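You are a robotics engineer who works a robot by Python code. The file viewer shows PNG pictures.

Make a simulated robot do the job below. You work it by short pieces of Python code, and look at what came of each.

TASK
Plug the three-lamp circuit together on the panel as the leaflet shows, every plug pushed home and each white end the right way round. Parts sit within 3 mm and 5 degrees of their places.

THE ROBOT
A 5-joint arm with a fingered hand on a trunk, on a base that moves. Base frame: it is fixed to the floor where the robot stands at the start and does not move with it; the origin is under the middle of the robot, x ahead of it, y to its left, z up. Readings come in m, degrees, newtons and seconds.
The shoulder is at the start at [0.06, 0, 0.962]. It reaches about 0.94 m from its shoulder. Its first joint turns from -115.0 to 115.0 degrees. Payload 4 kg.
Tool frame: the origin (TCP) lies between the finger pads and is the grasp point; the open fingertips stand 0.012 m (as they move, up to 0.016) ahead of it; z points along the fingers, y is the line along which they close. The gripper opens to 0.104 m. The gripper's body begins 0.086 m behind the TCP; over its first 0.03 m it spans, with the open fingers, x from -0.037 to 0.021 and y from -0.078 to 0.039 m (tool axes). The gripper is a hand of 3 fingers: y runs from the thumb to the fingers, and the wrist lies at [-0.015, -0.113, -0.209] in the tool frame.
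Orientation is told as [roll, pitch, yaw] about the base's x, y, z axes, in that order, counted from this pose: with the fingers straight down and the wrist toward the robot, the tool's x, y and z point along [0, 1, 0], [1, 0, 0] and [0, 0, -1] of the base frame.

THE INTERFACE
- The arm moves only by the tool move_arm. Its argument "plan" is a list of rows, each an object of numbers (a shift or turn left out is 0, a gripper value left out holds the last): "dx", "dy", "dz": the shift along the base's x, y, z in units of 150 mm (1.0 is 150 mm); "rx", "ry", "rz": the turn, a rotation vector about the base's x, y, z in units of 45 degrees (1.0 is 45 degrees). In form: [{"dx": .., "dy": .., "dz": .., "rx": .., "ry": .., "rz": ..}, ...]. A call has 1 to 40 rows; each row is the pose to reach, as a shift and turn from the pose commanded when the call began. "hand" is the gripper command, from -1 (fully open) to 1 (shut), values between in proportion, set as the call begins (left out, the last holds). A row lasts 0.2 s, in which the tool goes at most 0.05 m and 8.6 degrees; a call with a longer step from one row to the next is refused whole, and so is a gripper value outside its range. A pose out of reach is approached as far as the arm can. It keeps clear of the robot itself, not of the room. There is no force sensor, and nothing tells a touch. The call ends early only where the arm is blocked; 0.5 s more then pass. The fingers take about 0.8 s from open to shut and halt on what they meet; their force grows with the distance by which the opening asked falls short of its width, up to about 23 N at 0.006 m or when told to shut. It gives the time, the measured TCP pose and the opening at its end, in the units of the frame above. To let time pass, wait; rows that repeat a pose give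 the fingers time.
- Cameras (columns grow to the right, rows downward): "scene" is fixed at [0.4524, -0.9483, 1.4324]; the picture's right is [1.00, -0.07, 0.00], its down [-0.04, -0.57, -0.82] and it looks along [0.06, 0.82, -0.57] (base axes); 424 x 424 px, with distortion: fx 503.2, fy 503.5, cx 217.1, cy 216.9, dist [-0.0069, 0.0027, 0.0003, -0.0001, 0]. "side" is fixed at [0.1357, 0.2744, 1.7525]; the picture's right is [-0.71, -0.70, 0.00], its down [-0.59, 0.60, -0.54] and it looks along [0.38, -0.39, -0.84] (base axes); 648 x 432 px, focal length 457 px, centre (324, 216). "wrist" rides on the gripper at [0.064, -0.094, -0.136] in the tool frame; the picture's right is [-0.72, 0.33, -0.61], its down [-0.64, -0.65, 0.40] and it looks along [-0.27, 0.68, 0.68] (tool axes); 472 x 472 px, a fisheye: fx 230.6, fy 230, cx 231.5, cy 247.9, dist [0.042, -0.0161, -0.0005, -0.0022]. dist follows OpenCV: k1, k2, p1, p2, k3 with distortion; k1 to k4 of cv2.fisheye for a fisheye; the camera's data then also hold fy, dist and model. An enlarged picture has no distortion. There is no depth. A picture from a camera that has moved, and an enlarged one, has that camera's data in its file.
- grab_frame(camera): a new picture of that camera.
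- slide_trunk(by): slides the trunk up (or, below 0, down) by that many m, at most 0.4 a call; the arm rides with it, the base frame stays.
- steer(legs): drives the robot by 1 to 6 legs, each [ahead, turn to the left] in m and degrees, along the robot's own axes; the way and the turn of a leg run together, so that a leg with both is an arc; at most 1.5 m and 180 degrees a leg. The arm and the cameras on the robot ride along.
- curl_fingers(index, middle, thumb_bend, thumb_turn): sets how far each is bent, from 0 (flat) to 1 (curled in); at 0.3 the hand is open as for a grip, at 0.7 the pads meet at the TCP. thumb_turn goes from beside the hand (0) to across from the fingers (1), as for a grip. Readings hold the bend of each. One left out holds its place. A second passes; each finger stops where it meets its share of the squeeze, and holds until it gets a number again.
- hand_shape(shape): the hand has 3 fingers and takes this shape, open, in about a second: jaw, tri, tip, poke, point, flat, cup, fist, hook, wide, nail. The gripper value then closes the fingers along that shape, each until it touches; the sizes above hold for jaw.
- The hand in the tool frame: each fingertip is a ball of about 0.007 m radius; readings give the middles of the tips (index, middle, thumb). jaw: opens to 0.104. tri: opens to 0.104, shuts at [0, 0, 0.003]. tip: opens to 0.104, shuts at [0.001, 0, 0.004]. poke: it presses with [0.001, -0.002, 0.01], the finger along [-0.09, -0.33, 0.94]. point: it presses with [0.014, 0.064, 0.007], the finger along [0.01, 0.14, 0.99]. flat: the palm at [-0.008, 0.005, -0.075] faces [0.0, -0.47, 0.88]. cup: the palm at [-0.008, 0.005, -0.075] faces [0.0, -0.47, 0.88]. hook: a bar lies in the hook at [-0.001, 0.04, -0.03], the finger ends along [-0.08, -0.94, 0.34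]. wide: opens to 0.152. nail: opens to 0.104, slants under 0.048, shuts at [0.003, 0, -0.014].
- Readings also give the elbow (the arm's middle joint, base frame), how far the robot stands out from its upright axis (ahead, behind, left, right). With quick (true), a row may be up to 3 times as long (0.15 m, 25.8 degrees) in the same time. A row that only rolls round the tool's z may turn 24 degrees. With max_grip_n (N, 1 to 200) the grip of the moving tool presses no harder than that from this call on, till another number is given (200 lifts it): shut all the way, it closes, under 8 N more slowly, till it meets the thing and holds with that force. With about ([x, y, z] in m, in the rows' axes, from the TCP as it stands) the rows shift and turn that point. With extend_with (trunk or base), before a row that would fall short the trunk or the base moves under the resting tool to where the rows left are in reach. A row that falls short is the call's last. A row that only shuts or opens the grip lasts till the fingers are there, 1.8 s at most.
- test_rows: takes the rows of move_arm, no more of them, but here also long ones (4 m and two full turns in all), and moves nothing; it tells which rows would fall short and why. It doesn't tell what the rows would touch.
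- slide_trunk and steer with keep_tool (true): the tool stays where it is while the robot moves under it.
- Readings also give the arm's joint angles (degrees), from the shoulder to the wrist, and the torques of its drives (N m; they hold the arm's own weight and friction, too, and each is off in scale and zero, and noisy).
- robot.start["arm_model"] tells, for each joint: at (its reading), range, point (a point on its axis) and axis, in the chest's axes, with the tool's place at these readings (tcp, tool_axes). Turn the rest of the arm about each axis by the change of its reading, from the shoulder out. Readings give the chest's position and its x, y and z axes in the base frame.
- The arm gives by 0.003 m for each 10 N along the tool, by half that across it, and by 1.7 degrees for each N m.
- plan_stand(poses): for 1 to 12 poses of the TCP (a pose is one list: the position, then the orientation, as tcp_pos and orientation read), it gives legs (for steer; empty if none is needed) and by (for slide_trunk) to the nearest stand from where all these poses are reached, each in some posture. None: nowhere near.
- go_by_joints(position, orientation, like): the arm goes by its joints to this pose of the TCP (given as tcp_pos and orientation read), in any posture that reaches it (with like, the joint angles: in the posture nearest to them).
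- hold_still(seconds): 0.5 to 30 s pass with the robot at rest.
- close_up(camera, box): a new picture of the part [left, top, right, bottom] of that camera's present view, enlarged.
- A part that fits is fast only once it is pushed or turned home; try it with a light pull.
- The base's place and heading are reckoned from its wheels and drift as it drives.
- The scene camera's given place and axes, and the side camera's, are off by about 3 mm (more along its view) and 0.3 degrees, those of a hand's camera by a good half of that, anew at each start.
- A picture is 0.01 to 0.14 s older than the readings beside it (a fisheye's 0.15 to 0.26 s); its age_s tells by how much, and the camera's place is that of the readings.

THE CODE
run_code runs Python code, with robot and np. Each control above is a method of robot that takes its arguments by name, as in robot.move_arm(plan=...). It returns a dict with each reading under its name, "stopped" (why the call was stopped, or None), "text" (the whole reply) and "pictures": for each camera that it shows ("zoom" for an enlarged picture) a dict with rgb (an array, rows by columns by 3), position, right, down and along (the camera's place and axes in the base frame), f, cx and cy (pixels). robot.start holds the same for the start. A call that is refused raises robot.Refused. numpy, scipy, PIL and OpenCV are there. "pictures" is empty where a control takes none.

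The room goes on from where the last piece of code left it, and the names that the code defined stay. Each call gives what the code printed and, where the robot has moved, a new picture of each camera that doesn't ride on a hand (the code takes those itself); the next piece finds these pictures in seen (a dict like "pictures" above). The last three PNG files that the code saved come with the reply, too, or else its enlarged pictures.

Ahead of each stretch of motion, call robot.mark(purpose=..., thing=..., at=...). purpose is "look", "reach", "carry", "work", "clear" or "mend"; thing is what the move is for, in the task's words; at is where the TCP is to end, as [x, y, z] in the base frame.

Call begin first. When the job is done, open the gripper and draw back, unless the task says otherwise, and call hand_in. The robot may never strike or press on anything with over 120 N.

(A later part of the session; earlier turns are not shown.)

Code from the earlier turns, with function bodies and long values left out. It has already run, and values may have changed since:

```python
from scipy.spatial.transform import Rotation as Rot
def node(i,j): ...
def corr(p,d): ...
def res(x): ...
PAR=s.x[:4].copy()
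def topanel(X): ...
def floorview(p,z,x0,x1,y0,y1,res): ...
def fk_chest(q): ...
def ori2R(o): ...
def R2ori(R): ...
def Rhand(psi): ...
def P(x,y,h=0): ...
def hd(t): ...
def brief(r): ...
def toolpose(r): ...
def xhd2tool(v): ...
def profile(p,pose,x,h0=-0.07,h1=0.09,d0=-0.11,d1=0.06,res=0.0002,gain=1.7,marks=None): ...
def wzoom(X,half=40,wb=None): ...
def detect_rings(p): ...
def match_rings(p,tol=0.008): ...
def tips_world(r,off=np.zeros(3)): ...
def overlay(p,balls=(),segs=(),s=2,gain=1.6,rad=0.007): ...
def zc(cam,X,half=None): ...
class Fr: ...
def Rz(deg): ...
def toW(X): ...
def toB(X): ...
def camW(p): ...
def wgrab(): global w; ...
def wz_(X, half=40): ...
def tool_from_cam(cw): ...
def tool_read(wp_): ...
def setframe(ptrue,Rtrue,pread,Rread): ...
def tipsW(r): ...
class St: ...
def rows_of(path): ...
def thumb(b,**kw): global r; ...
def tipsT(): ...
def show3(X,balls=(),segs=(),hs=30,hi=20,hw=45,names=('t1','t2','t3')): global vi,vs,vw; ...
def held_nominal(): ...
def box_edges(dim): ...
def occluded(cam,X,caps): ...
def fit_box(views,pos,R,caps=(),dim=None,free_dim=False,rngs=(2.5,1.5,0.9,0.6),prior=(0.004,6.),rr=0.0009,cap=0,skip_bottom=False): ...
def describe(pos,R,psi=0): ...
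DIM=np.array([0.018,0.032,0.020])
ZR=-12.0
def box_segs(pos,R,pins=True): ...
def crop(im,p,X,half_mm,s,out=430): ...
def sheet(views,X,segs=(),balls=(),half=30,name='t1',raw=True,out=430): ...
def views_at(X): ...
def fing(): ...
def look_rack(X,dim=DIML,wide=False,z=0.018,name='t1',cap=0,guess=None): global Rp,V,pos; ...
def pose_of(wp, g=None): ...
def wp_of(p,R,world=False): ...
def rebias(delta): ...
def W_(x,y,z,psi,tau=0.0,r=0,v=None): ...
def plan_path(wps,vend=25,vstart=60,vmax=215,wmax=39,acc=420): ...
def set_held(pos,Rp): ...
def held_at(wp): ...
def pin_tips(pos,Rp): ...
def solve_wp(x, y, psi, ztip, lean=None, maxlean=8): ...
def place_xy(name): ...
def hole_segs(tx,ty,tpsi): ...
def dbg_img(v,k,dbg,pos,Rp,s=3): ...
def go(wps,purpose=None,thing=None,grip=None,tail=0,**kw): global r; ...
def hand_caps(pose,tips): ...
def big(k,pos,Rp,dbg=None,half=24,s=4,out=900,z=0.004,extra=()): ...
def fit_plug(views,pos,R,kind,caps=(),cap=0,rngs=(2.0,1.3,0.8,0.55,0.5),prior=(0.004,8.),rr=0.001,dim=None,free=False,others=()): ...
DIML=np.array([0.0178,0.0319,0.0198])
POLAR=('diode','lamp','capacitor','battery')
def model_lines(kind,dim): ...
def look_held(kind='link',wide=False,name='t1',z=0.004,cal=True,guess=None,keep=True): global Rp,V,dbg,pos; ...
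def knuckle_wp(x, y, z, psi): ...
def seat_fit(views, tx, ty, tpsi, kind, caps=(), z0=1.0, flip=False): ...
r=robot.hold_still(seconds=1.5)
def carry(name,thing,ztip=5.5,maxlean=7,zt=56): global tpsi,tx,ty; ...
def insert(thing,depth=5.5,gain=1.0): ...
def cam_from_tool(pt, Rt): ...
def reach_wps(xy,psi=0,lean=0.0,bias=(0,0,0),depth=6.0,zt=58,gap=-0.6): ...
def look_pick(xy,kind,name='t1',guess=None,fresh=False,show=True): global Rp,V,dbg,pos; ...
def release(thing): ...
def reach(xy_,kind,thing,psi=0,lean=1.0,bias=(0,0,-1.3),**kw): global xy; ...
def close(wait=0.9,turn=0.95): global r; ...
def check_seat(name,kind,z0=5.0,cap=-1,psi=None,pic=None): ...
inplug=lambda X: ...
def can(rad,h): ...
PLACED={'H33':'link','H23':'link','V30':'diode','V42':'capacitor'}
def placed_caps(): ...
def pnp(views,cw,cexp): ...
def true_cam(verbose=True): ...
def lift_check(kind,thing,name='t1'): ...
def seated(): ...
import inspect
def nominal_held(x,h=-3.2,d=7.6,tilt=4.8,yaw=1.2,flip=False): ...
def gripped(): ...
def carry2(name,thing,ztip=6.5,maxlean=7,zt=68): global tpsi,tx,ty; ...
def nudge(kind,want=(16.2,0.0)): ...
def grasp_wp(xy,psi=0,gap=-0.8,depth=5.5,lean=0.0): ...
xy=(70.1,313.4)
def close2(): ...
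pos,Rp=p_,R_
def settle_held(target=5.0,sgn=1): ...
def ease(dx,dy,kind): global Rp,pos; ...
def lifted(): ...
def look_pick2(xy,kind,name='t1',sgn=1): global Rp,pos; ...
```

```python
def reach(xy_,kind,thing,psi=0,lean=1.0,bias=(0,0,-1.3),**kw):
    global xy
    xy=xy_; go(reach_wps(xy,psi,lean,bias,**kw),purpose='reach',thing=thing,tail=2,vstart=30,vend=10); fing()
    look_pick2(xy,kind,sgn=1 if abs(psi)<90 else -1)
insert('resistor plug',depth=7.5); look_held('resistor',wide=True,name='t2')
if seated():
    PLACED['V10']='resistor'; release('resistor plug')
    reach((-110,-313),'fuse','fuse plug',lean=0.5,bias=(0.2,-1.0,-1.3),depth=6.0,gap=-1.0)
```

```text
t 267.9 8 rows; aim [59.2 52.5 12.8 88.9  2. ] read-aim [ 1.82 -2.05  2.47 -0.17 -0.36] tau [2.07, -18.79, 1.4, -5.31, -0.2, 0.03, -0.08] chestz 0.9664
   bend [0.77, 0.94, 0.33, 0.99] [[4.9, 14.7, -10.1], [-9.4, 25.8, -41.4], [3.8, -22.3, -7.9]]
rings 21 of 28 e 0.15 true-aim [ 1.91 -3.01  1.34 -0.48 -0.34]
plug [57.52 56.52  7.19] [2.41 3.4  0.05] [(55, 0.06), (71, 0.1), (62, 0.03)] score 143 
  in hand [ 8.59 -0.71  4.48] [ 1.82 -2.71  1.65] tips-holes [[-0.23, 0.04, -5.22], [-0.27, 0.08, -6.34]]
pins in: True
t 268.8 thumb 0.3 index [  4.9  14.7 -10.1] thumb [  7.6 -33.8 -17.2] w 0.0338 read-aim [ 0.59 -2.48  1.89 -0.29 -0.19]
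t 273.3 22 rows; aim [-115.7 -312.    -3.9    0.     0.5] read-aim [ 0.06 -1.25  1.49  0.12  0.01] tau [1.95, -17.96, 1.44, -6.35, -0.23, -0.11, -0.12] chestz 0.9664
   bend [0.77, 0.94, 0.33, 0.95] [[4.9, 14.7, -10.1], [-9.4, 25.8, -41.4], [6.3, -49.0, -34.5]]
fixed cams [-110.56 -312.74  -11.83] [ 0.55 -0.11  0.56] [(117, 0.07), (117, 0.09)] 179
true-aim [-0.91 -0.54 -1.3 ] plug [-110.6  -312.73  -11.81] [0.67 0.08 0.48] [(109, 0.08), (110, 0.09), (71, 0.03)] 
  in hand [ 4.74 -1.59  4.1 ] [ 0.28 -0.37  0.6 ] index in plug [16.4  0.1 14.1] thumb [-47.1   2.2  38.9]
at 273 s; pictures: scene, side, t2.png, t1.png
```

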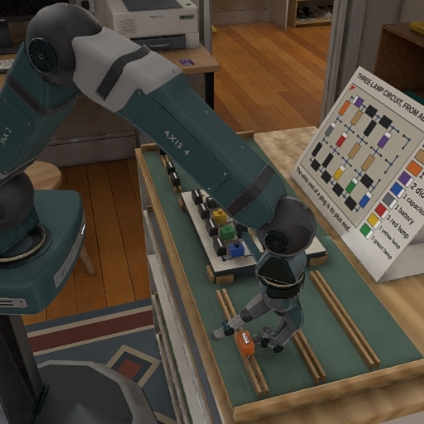

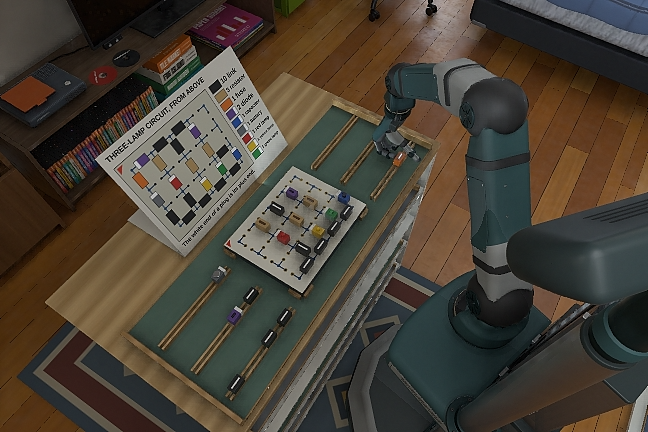

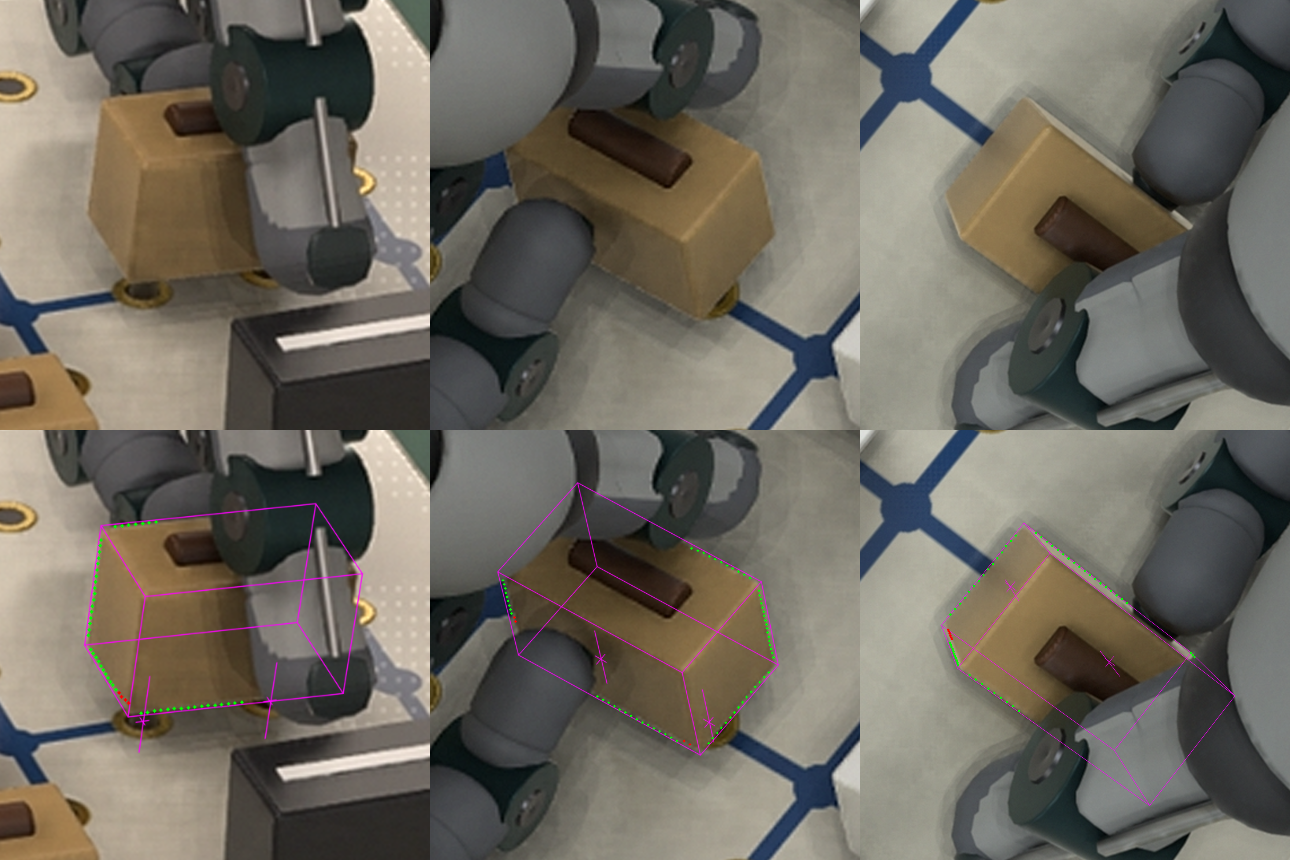

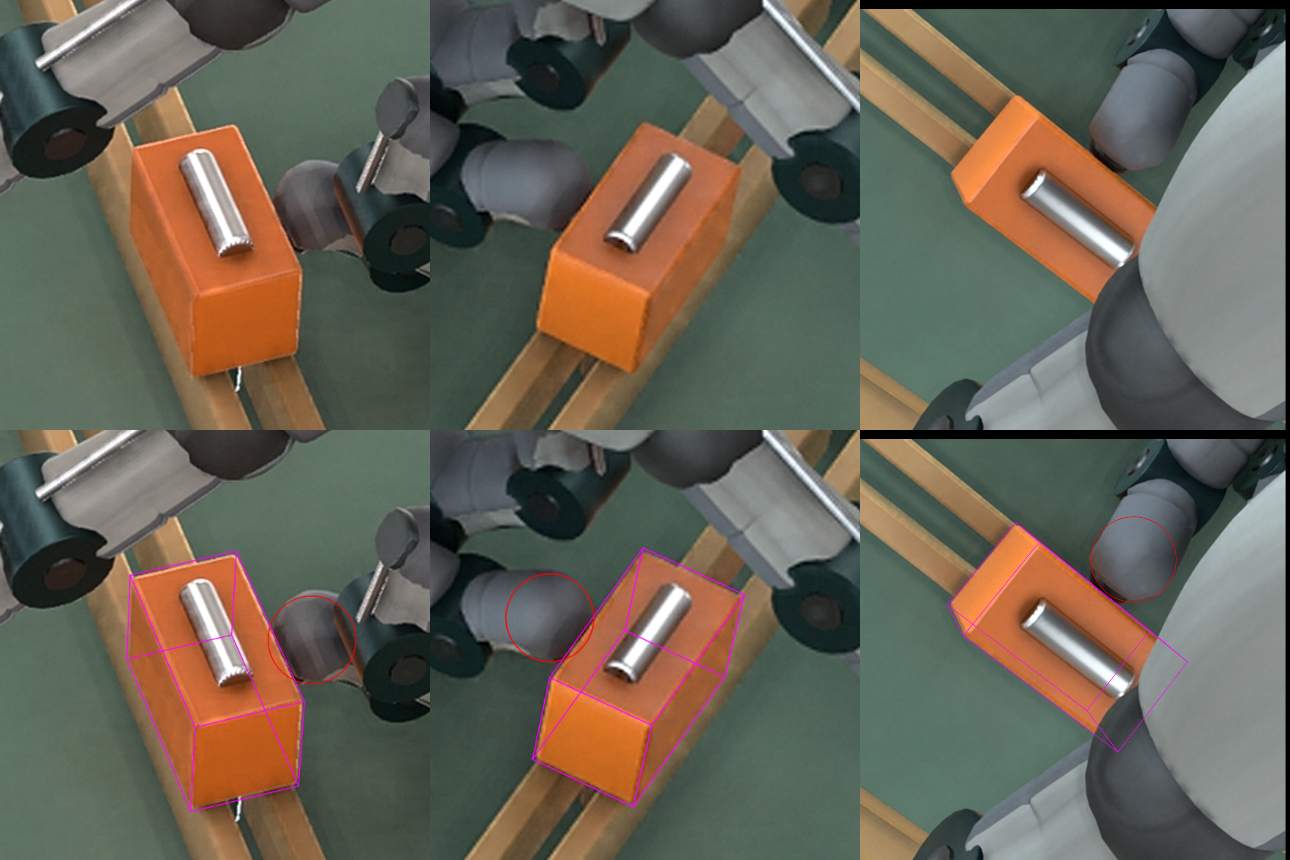

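```python
exec(inspect.getsource(insert).replace('*30*0.7','*30*0.5').replace('def insert(','def insert2('))
close2(); lift_check('fuse','fuse plug',name='t0')
if lifted():
    settle_held(4.5); BIAS=np.array([0.9,-2.4,0.2,-0.35,0]); carry('V00','fuse plug',zt=70,ztip=6); look_held('fuse',wide=True)
```

```text
t 274.6 thumb 0.72 index [  4.9  14.7 -10.1] thumb [  0.2 -32.5 -16.2] w 0.0334 read-aim [ 0.04 -1.35  1.59  0.12  0.01]
t 275.6 [1.16, -17.54, 1.53, -5.87, -0.18, -0.29, -0.11]
   bend [0.77, 0.94, 0.33, 0.99] [[4.9, 14.7, -10.1], [-9.4, 25.8, -41.4], [2.5, -22.7, -8.5]]
index loaded False
t 276.4 4 rows; aim [-115.7 -312.     7.1    0.     0.5] read-aim [ 0.49 -1.14  0.79  0.12  0.01] tau [1.48, -17.77, 1.73, -6.22, -0.19, -0.06, -0.12] chestz 0.9664
   bend [0.77, 0.94, 0.32, 0.99] [[4.9, 14.7, -10.1], [-9.4, 25.8, -41.4], [2.5, -22.7, -8.5]]
true-aim [-0.81 -0.85 -1.29] plug [-110.18 -311.93   -2.36] [0.35 0.81 1.02] [(58, 0.04), (73, 0.04), (72, 0.04)] 
  in hand [ 5.84 -1.26  5.67] [-0.04  0.36  1.14] index in plug [15.9 -1.3 15.8] thumb [-21.6  -2.9  14. ]
lifted True -2.4 168
t 280.7 21 rows; aim [ 56.3 112.1  27.3  89.2  -1.3] read-aim [ 1.38 -2.06  1.48 -0.02 -0.37] tau [1.66, -20.31, 1.88, -6.37, -0.2, -0.24, -0.09] chestz 0.9664
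   bend [0.77, 0.94, 0.33, 0.99] [[4.9, 14.7, -10.1], [-9.4, 25.8, -41.4], [3.5, -22.1, -9.9]]
rings 20 of 22 e 0.18 true-aim [ 2.22 -2.51 -0.21 -0.31 -0.23]
plug [ 58.13 115.27  17.48] [-2.71 -1.85  0.53] [(64, 0.06), (64, 0.08), (72, 0.07)] score 158 
  in hand [ 5.79 -2.14  7.09] [-0.44  3.11  1.67] tips-holes [[1.56, 0.56, 4.2], [1.55, 0.75, 4.81]]
at 281 s; pictures: scene, side, t0.png, t1.png
```

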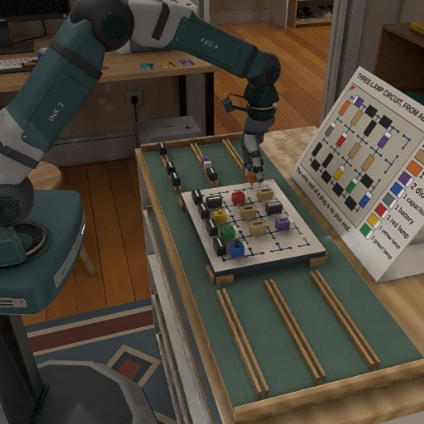

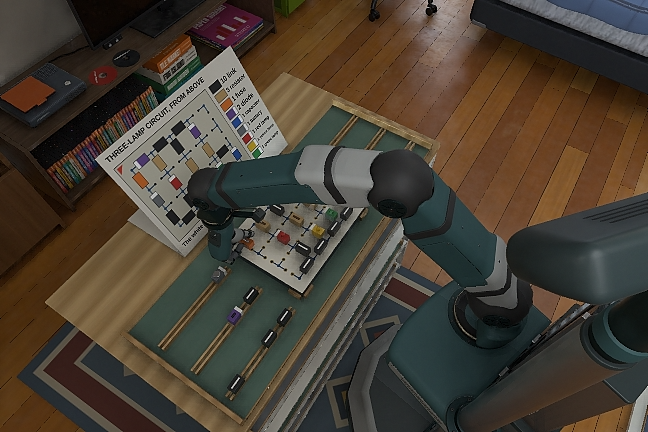

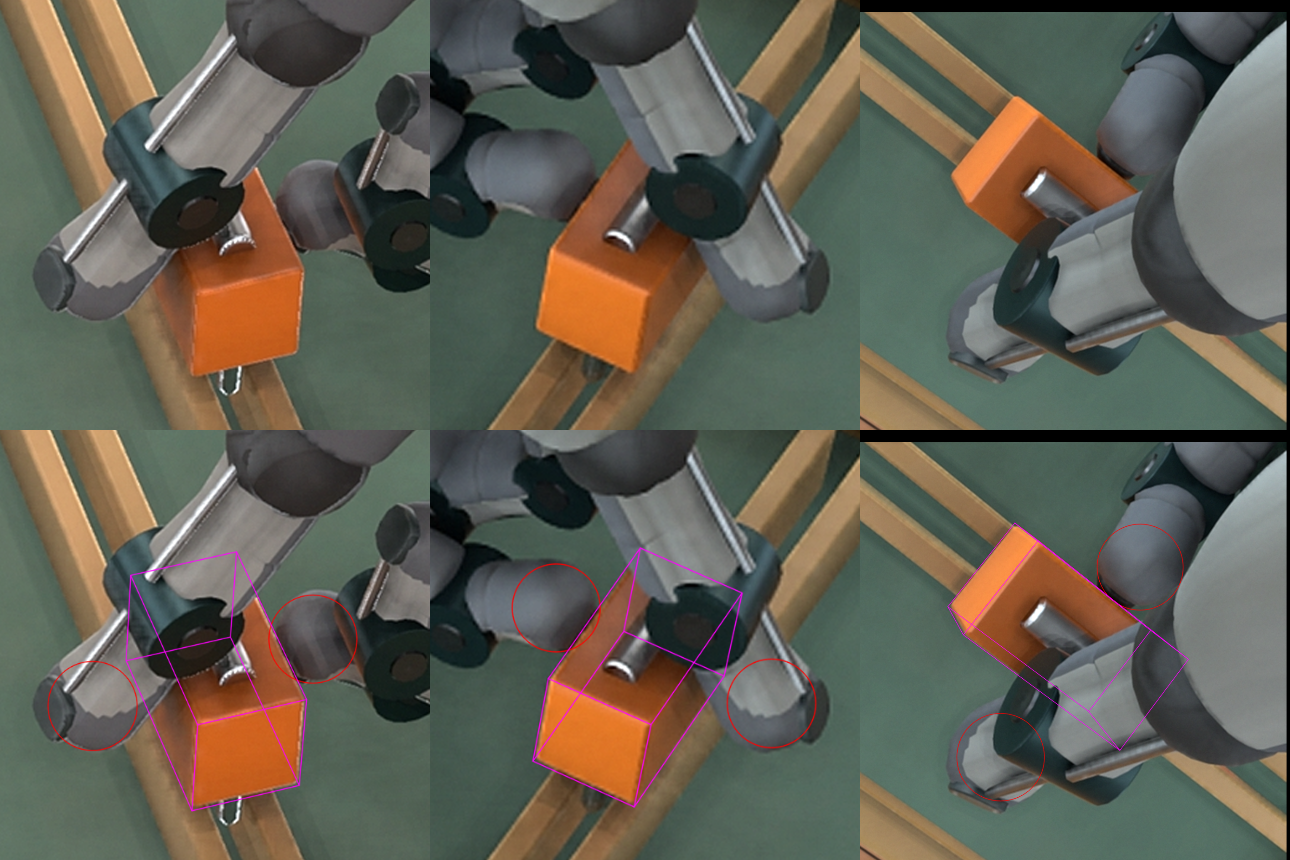

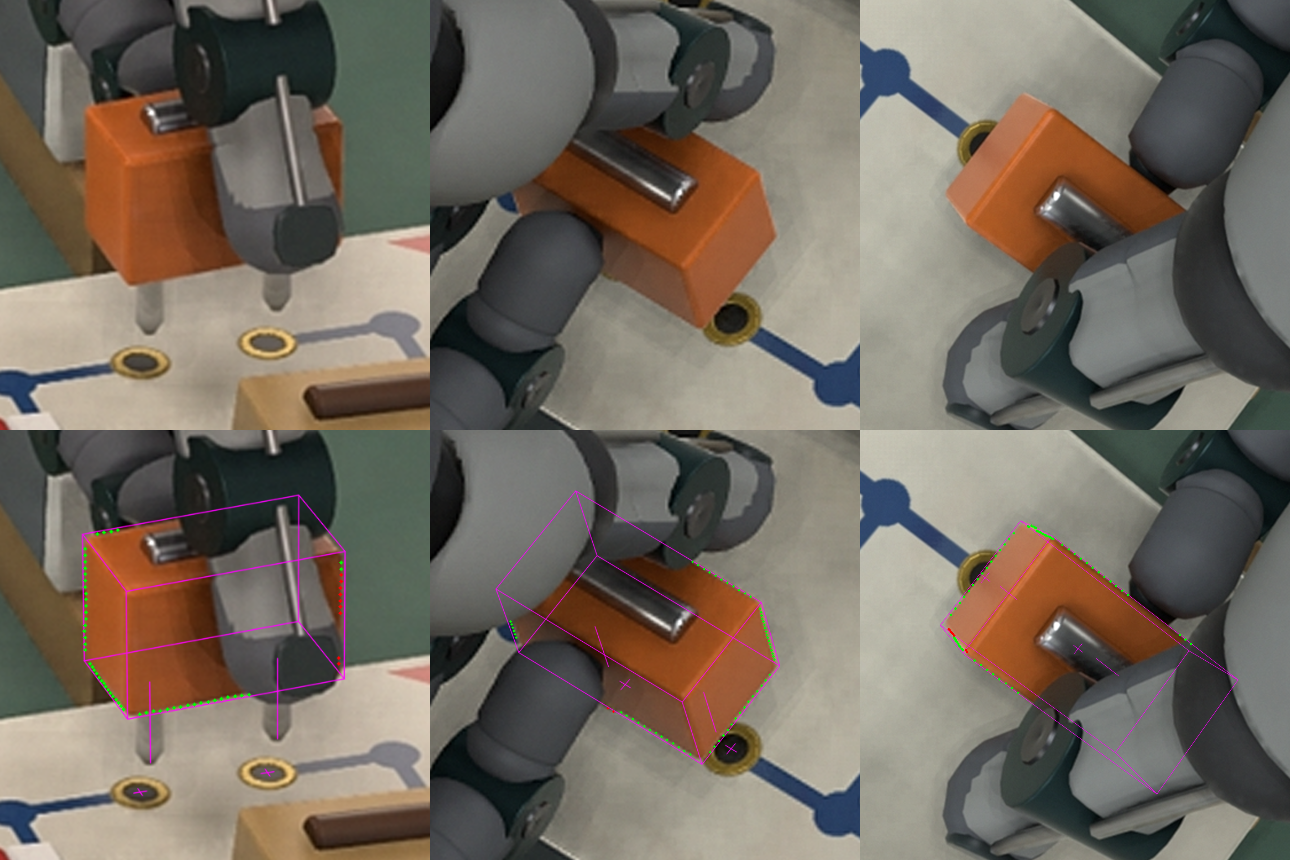

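```python
insert2('fuse plug',depth=7.5); look_held('fuse',wide=True,name='t2')
if seated():
    PLACED['V00']='fuse'; release('fuse plug')
    reach((70,205),'battery','battery plug',lean=0.0,bias=(2.3,-1.2,-1.0),depth=6.0,gap=-1.0)
```

```text
t 282.6 7 rows; aim [ 55.2 110.8  14.5  88.6  -1.3] read-aim [ 1.22 -1.5   2.02 -0.02 -0.11] tau [1.33, -18.26, 1.8, -5.87, -0.19, -0.05, -0.09] chestz 0.9664
   bend [0.77, 0.94, 0.32, 0.97] [[4.9, 14.7, -10.1], [-9.4, 25.8, -41.4], [4.7, -23.9, -10.3]]
rings 16 of 21 e 0.18 true-aim [ 1.04 -1.75  0.77 -0.25 -0.21]
plug [ 56.42 114.82   9.19] [-2.45 -3.43  0.11] [(64, 0.08), (57, 0.09), (69, 0.03)] score 144 
  in hand [ 5.17 -1.93  3.58] [-2.06  2.83  1.76] tips-holes [[0.22, 0.24, -4.35], [0.18, 0.3, -3.21]]
pins in: True
t 283.5 thumb 0.3 index [  4.9  14.7 -10.1] thumb [  7.8 -33.4 -16.4] w 0.0334 read-aim [ 1.09 -1.58  1.5  -0.   -0.26]
t 288.0 22 rows; aim [ 62.2 206.2  -4.3   0.    0. ] read-aim [ 1.36 -0.89 -0.94 -0.   -0.03] tau [1.71, -21.86, 1.56, -6.86, -0.2, -0.22, -0.1] chestz 0.9664
   bend [0.77, 0.94, 0.33, 0.95] [[4.9, 14.7, -10.1], [-9.4, 25.8, -41.4], [5.7, -49.8, -34.1]]
fixed cams [ 70.08 205.   -12.24] [-0.21  0.17 -0.09] [(86, 0.05), (56, 0.03)] 103
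true-aim [ 2.34 -2.07 -1.31] plug [ 70.1  205.01 -12.16] [-0.34 -0.28 -0.16] [(88, 0.05), (58, 0.03), (51, 0.03)] 
  in hand [ 5.9  -2.13  4.04] [-0.31 -0.37 -0.04] index in plug [16.9 -1.1 14. ] thumb [-47.5  -0.4  38.4]
at 288 s; pictures: scene, side, t2.png, t1.png
```

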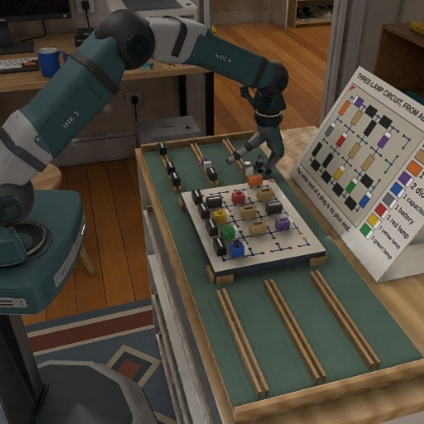

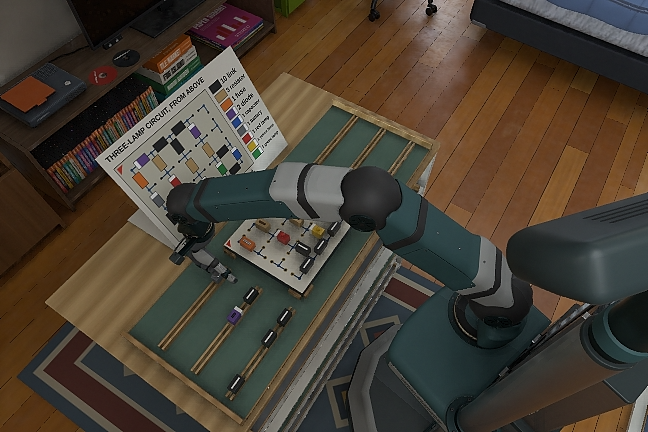

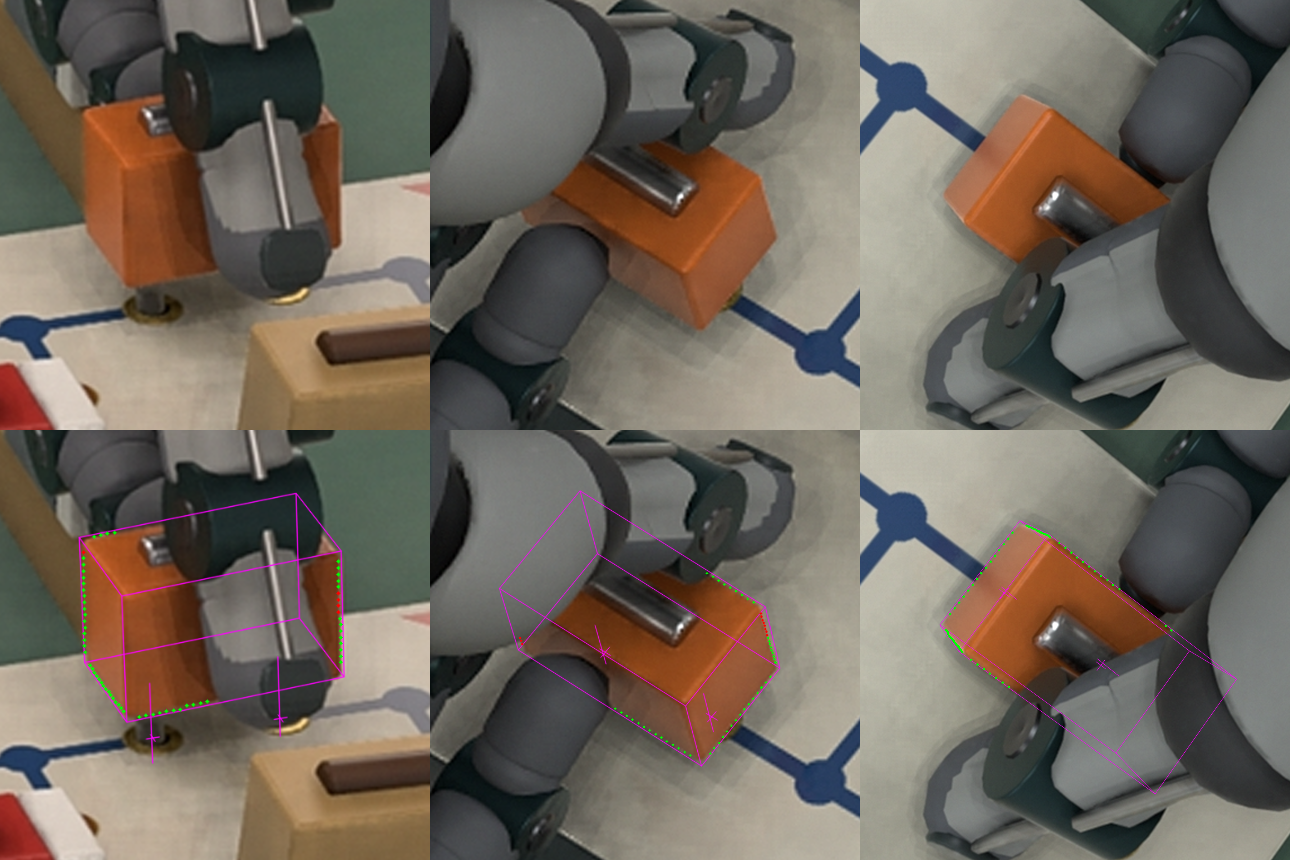

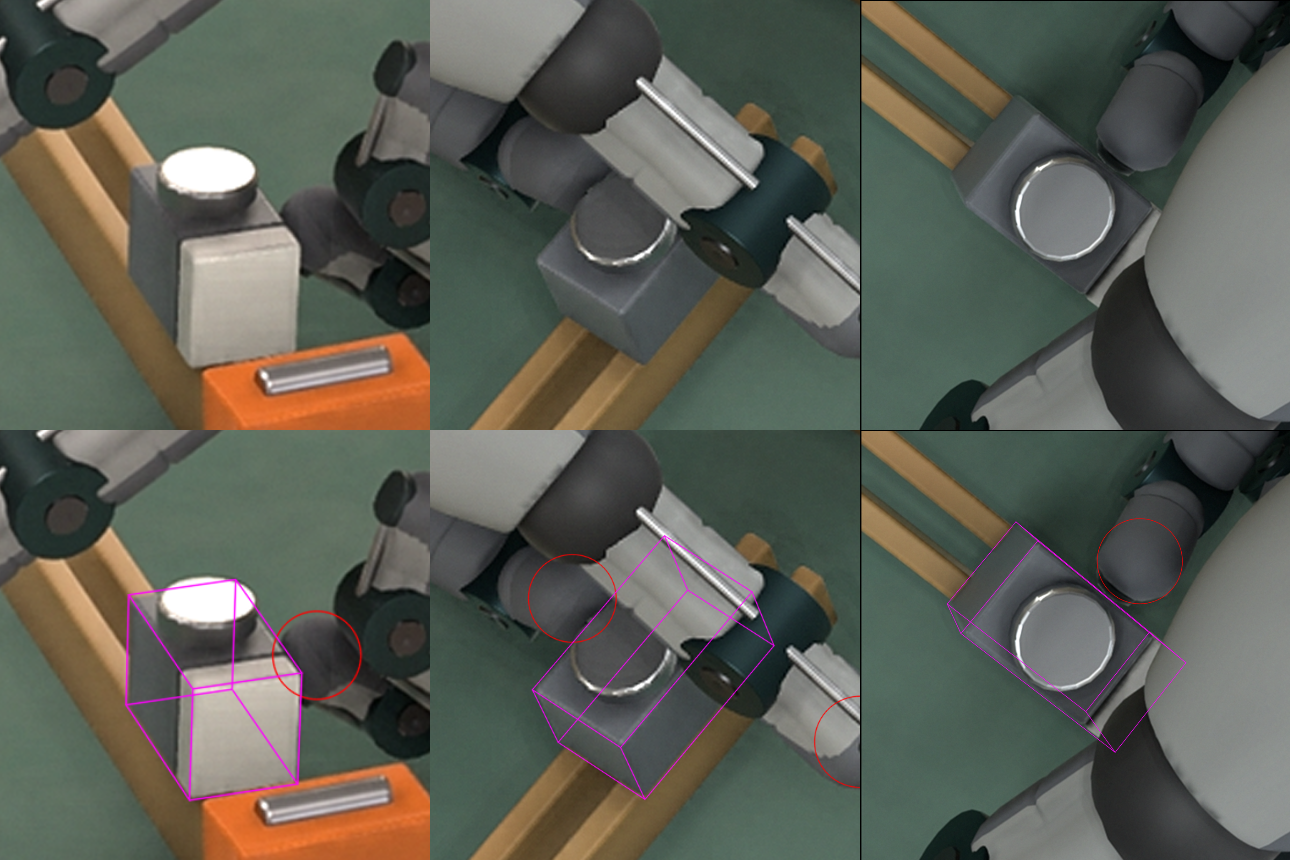

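```python
ease(-0.9,0,'battery'); close2(); lift_check('battery','battery plug',name='t0'); lifted()
```

```text
t 288.5 2 rows; aim [ 61.3 206.2  -4.3   0.    0. ] read-aim [ 0.3  -0.47  1.56 -0.   -0.03] tau [1.47, -21.87, 1.52, -6.6, -0.18, -0.22, -0.04] chestz 0.9664
(array([ 69.7146, 205.0324, -11.962 ]), array([-0.395 , -1.4916,  0.073 ])) [(88, 0.02), (56, 0.02)]
t 289.8 thumb 0.72 index [  4.9  14.7 -10.1] thumb [  0.4 -32.3 -16.2] w 0.0326 read-aim [ 0.4  -0.49  1.36 -0.   -0.03]
t 290.8 [1.5, -21.76, 1.43, -6.48, -0.22, -0.45, -0.06]
   bend [0.77, 0.94, 0.34, 1.0] [[4.9, 14.7, -10.1], [-9.4, 25.8, -41.4], [3.1, -22.2, -8.1]]
index loaded False
t 291.7 4 rows; aim [ 61.3 206.2   6.7   0.    0. ] read-aim [ 0.87 -0.69  1.46 -0.   -0.03] tau [1.29, -21.73, 1.73, -7.03, -0.14, -0.21, -0.09] chestz 0.9664
   bend [0.77, 0.94, 0.33, 1.0] [[4.9, 14.7, -10.1], [-9.4, 25.8, -41.4], [3.1, -22.2, -8.1]]
true-aim [ 2.34 -0.72 -1.3 ] plug [ 69.81 206.68  -2.41] [-0.39  0.81  1.17] [(55, 0.03), (44, 0.04), (45, 0.06)] 
  in hand [ 6.22 -1.53  5.3 ] [-0.36  0.72  1.29] index in plug [16.  -1.8 15.6] thumb [-20.9  -2.7  13.1]
lifted True -2.4 87
at 292 s; pictures: scene, side, t0.png
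```

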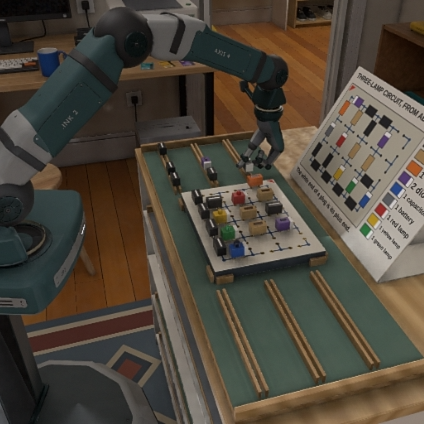

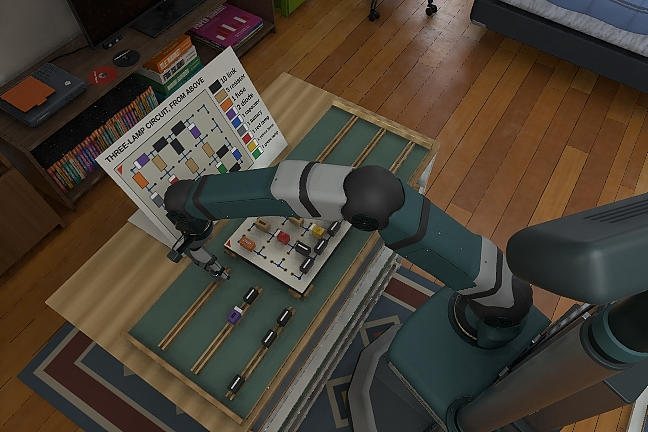

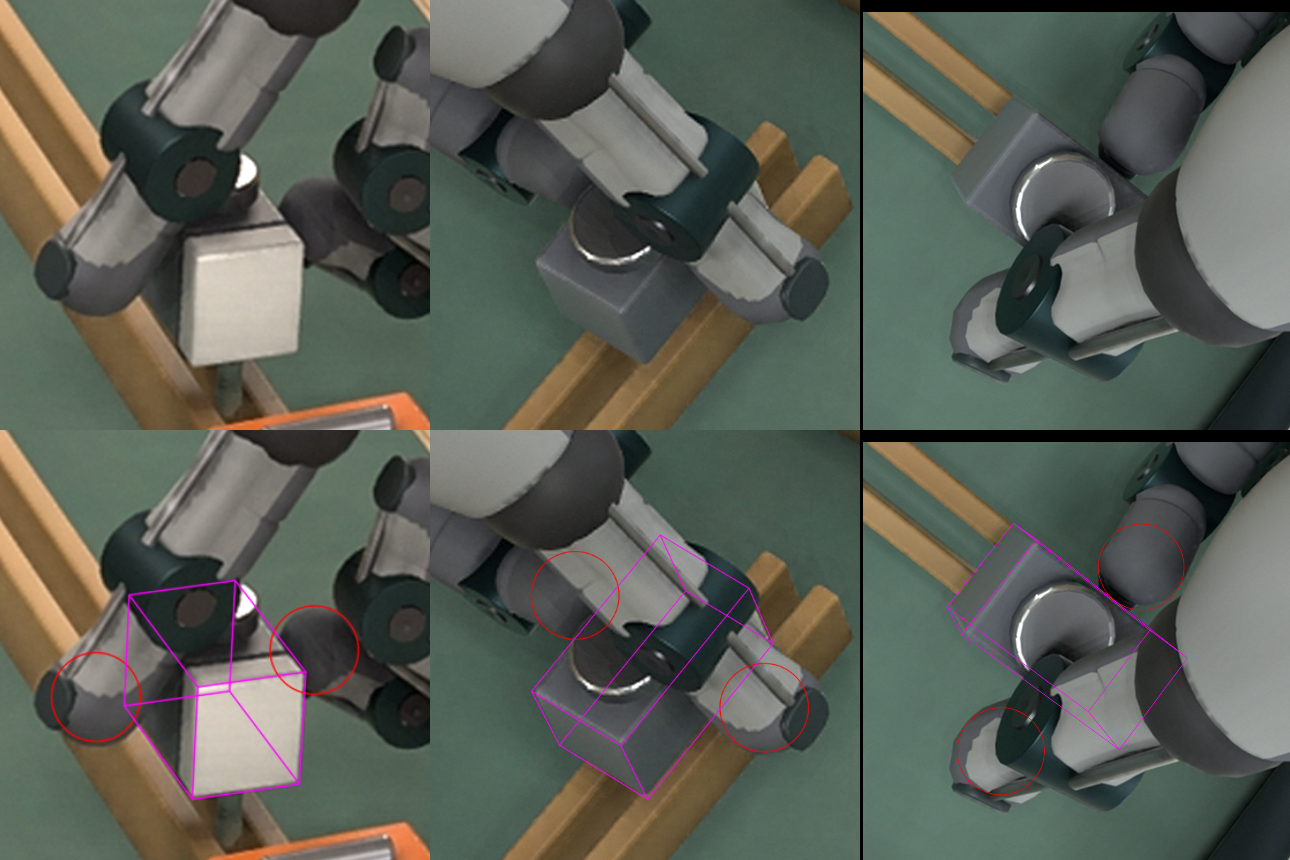

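```python
settle_held(3.0); BIAS=np.array([1.4,-2.4,-0.2,-0.3,0]); carry('V01','battery plug',zt=66,ztip=6.5); look_held('battery',wide=True)
```

```text
t 295.8 20 rows; aim [ -0.6 111.5  27.8  89.   -0.6] read-aim [ 0.33 -1.4  -1.17 -0.23  0.03] tau [1.57, -18.02, 1.72, -5.9, -0.18, -0.16, -0.09] chestz 0.9664
   bend [0.77, 0.94, 0.33, 0.99] [[4.9, 14.7, -10.1], [-9.4, 25.8, -41.4], [3.1, -22.2, -8.1]]
rings 17 of 20 e 0.17 true-aim [ 0.84 -2.04 -2.36 -0.35 -0.03]
plug [ -1.17 115.45  16.07] [-2.25 -1.53  0.83] [(45, 0.11), (58, 0.07), (71, 0.07)] score 125 
  in hand [ 6.64 -1.8   6.91] [-0.93  2.41  2.18] tips-holes [[-0.82, 0.8, 2.84], [-0.83, 1.09, 3.34]]
at 296 s; pictures: scene, side, t1.png
```

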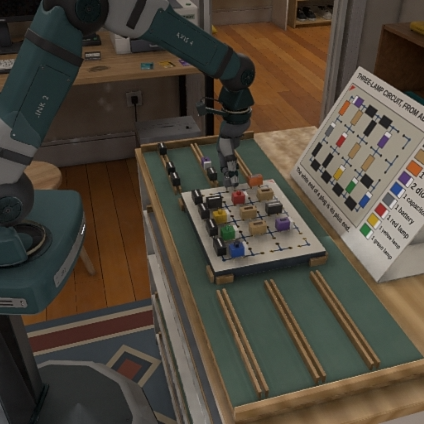

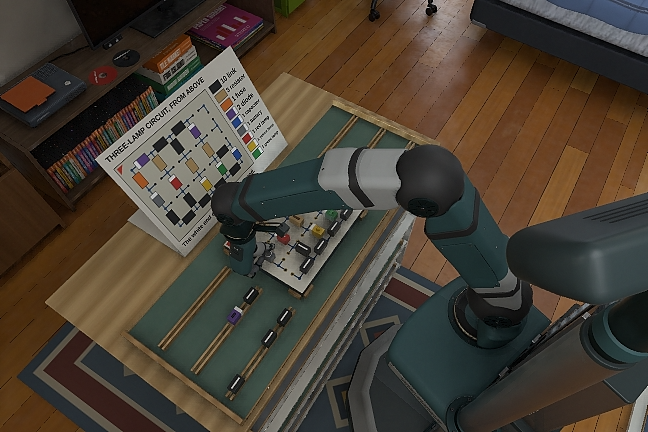

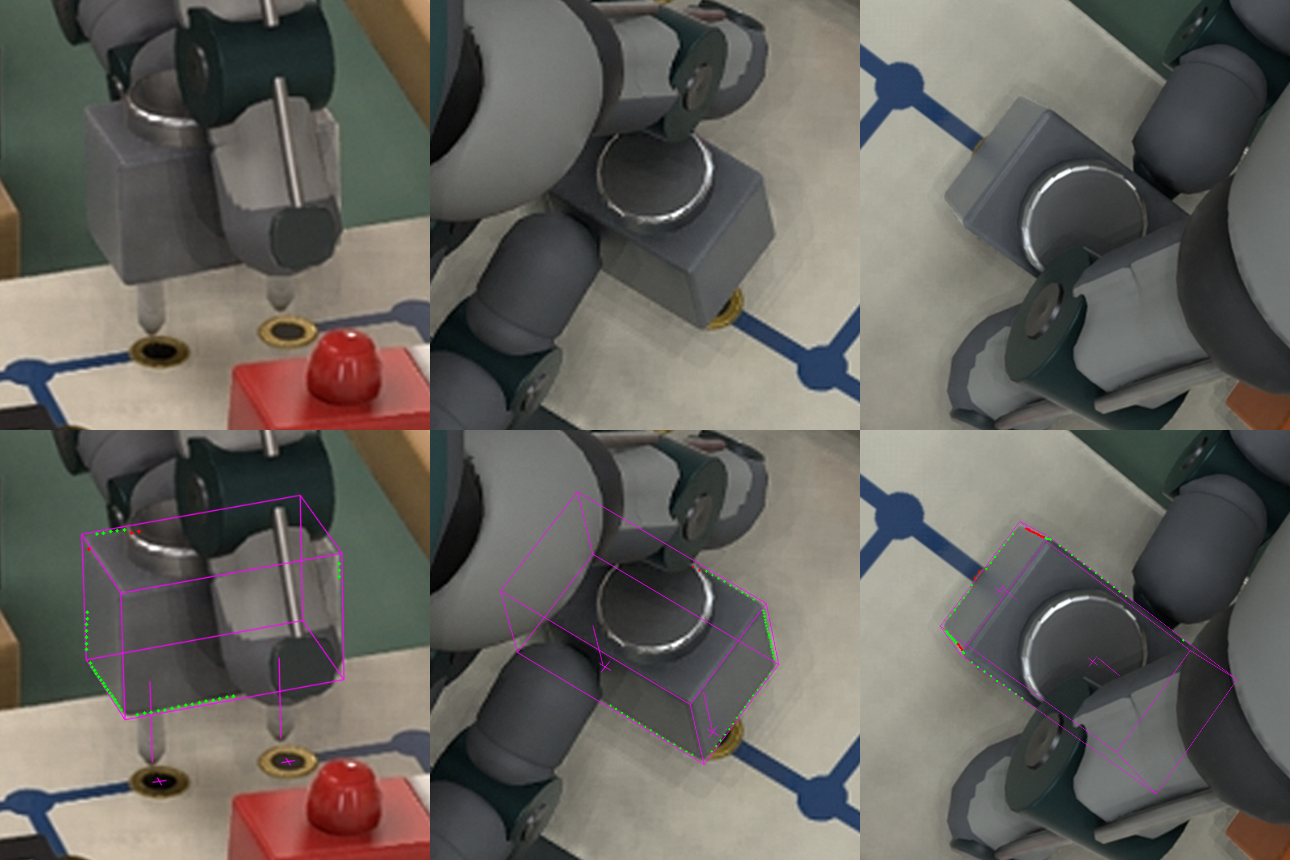

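```python
insert2('battery plug',depth=8.5); look_held('battery',wide=True,name='t2')
if seated():
    PLACED['V01']='battery'; release('battery plug')
    reach((-20,205),'link','link plug',lean=0.0,bias=(2.8,-1.2,-1.2),depth=6.0,gap=-1.0)
```

```text
t 297.9 8 rows; aim [  0.5 110.   15.5  88.2  -0.6] read-aim [ 0.11 -0.32  2.52  0.05 -0.08] tau [1.23, -15.84, 1.6, -5.31, -0.2, -0.03, -0.04] chestz 0.9664
   bend [0.77, 0.94, 0.32, 0.97] [[4.9, 14.7, -10.1], [-9.4, 25.8, -41.4], [4.8, -23.9, -8.6]]
rings 14 of 20 e 0.15 true-aim [ 0.96 -2.13  0.4  -0.24 -0.11]
plug [ -0.39 114.29   8.71] [ 0.16 -2.04  0.31] [(63, 0.08), (51, 0.09), (72, 0.06)] score 111 
  in hand [ 7.2  -1.36  4.65] [-1.33  0.02  2.4 ] tips-holes [[0.08, 0.28, -4.62], [0.07, 0.38, -3.94]]
pins in: True
t 299.2 thumb 0.3 index [  4.9  14.7 -10.1] thumb [  6.9 -36.8 -20. ] w 0.0383 read-aim [-1.12 -1.28  1.22  0.05 -0.08]
t 303.7 22 rows; aim [-28.3 206.2  -4.1   0.    0. ] read-aim [ 0.4   0.06  1.04  0.06 -0.1 ] tau [1.46, -18.99, 1.44, -6.48, -0.22, -0.18, -0.1] chestz 0.9664
   bend [0.77, 0.94, 0.33, 0.96] [[4.9, 14.7, -10.1], [-9.4, 25.8, -41.4], [5.9, -49.1, -35.2]]
fixed cams [-20.78 205.15 -12.11] [-0.24  0.18  0.71] [(175, 0.06), (90, 0.04)] 197
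true-aim [ 1.4   0.5  -1.29] plug [-20.76 205.15 -12.11] [-0.18  0.14  0.76] [(170, 0.05), (82, 0.03), (114, 0.02)] 
  in hand [ 3.46 -1.55  4.21] [-0.14  0.05  0.88] index in plug [16.3  1.1 14.3] thumb [-47.6   3.1  39.3]
at 304 s; pictures: scene, side, t2.png, t1.png
```

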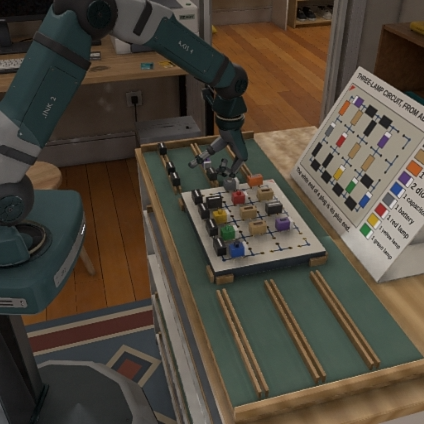

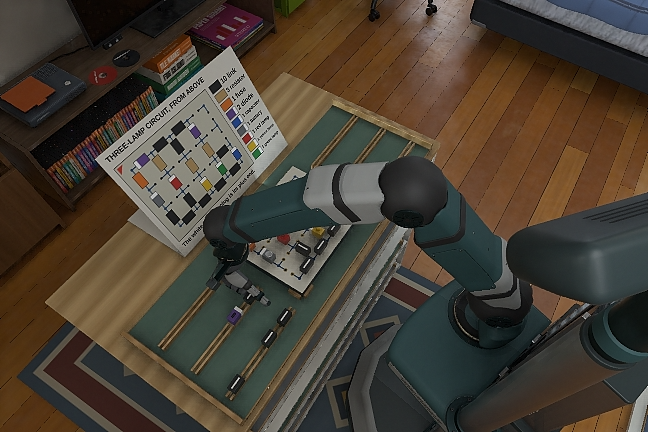

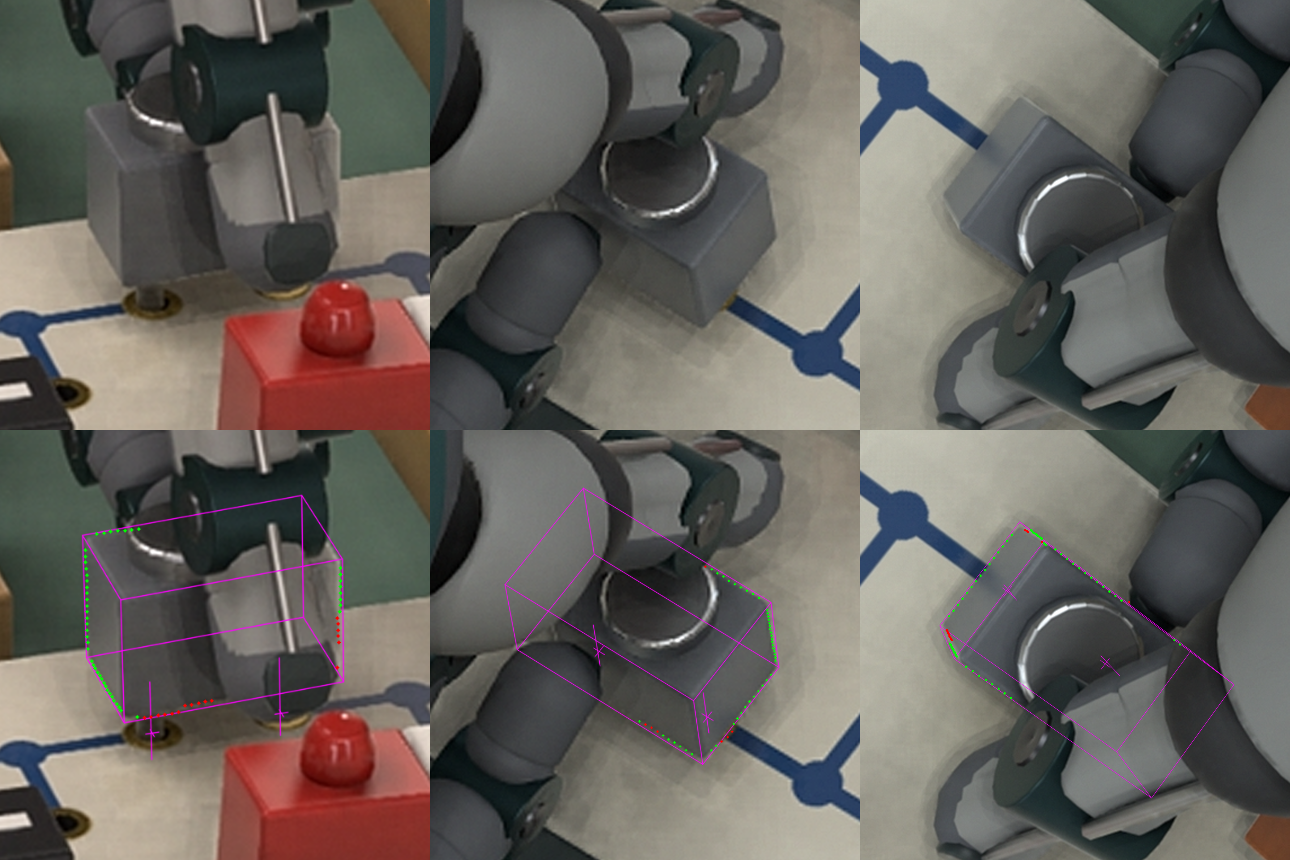

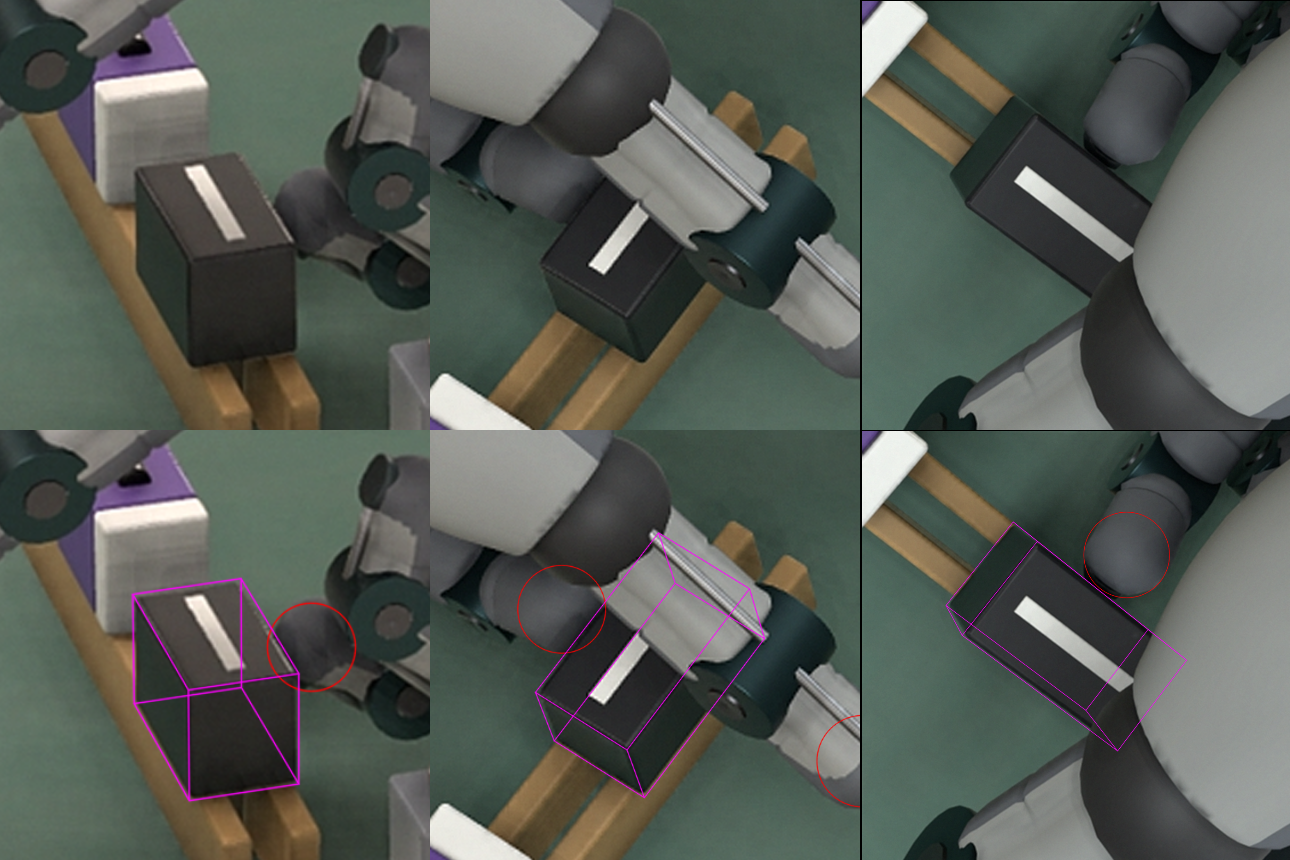

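```python
close2(); lift_check('link','link plug',name='t0')
if lifted():
    settle_held(3.0); BIAS=np.array([1.0,-2.2,-1.2,-0.3,0]); carry('V02','link plug',zt=66,ztip=6.5); look_held('link',wide=True)
```

```text
t 305.0 thumb 0.72 index [  4.9  14.7 -10.1] thumb [  0.9 -32.2 -15. ] w 0.0327 read-aim [ 0.5   0.04  1.24  0.06 -0.1 ]
t 306.0 [1.4, -18.02, 1.64, -5.85, -0.15, -0.36, -0.07]
   bend [0.77, 0.94, 0.33, 1.0] [[4.9, 14.7, -10.1], [-9.4, 25.8, -41.4], [2.9, -23.0, -9.0]]
index loaded False
t 306.8 4 rows; aim [-28.3 206.2   6.9   0.    0. ] read-aim [ 1.29 -1.05  2.55 -0.   -0.13] tau [1.56, -17.8, 1.45, -6.55, -0.25, -0.2, -0.11] chestz 0.9664
   bend [0.77, 0.94, 0.32, 1.0] [[4.9, 14.7, -10.1], [-9.4, 25.8, -41.4], [0.9, -22.6, -8.4]]
true-aim [-5.66 -1.11 -1.62] plug [-22.88 206.06 -10.21] [ 2.02 12.97  2.1 ] [(71, 0.13), (55, 0.3), (51, 0.05)] 
  in hand [ 6.01  3.4  12.97] [ 2.04 12.88  2.22] index in plug [ 5.9 -0.6 25. ] thumb [-30.3  -3.4  15.2]
lifted False -10.2 115
at 307 s; pictures: scene, side, t0.png
```

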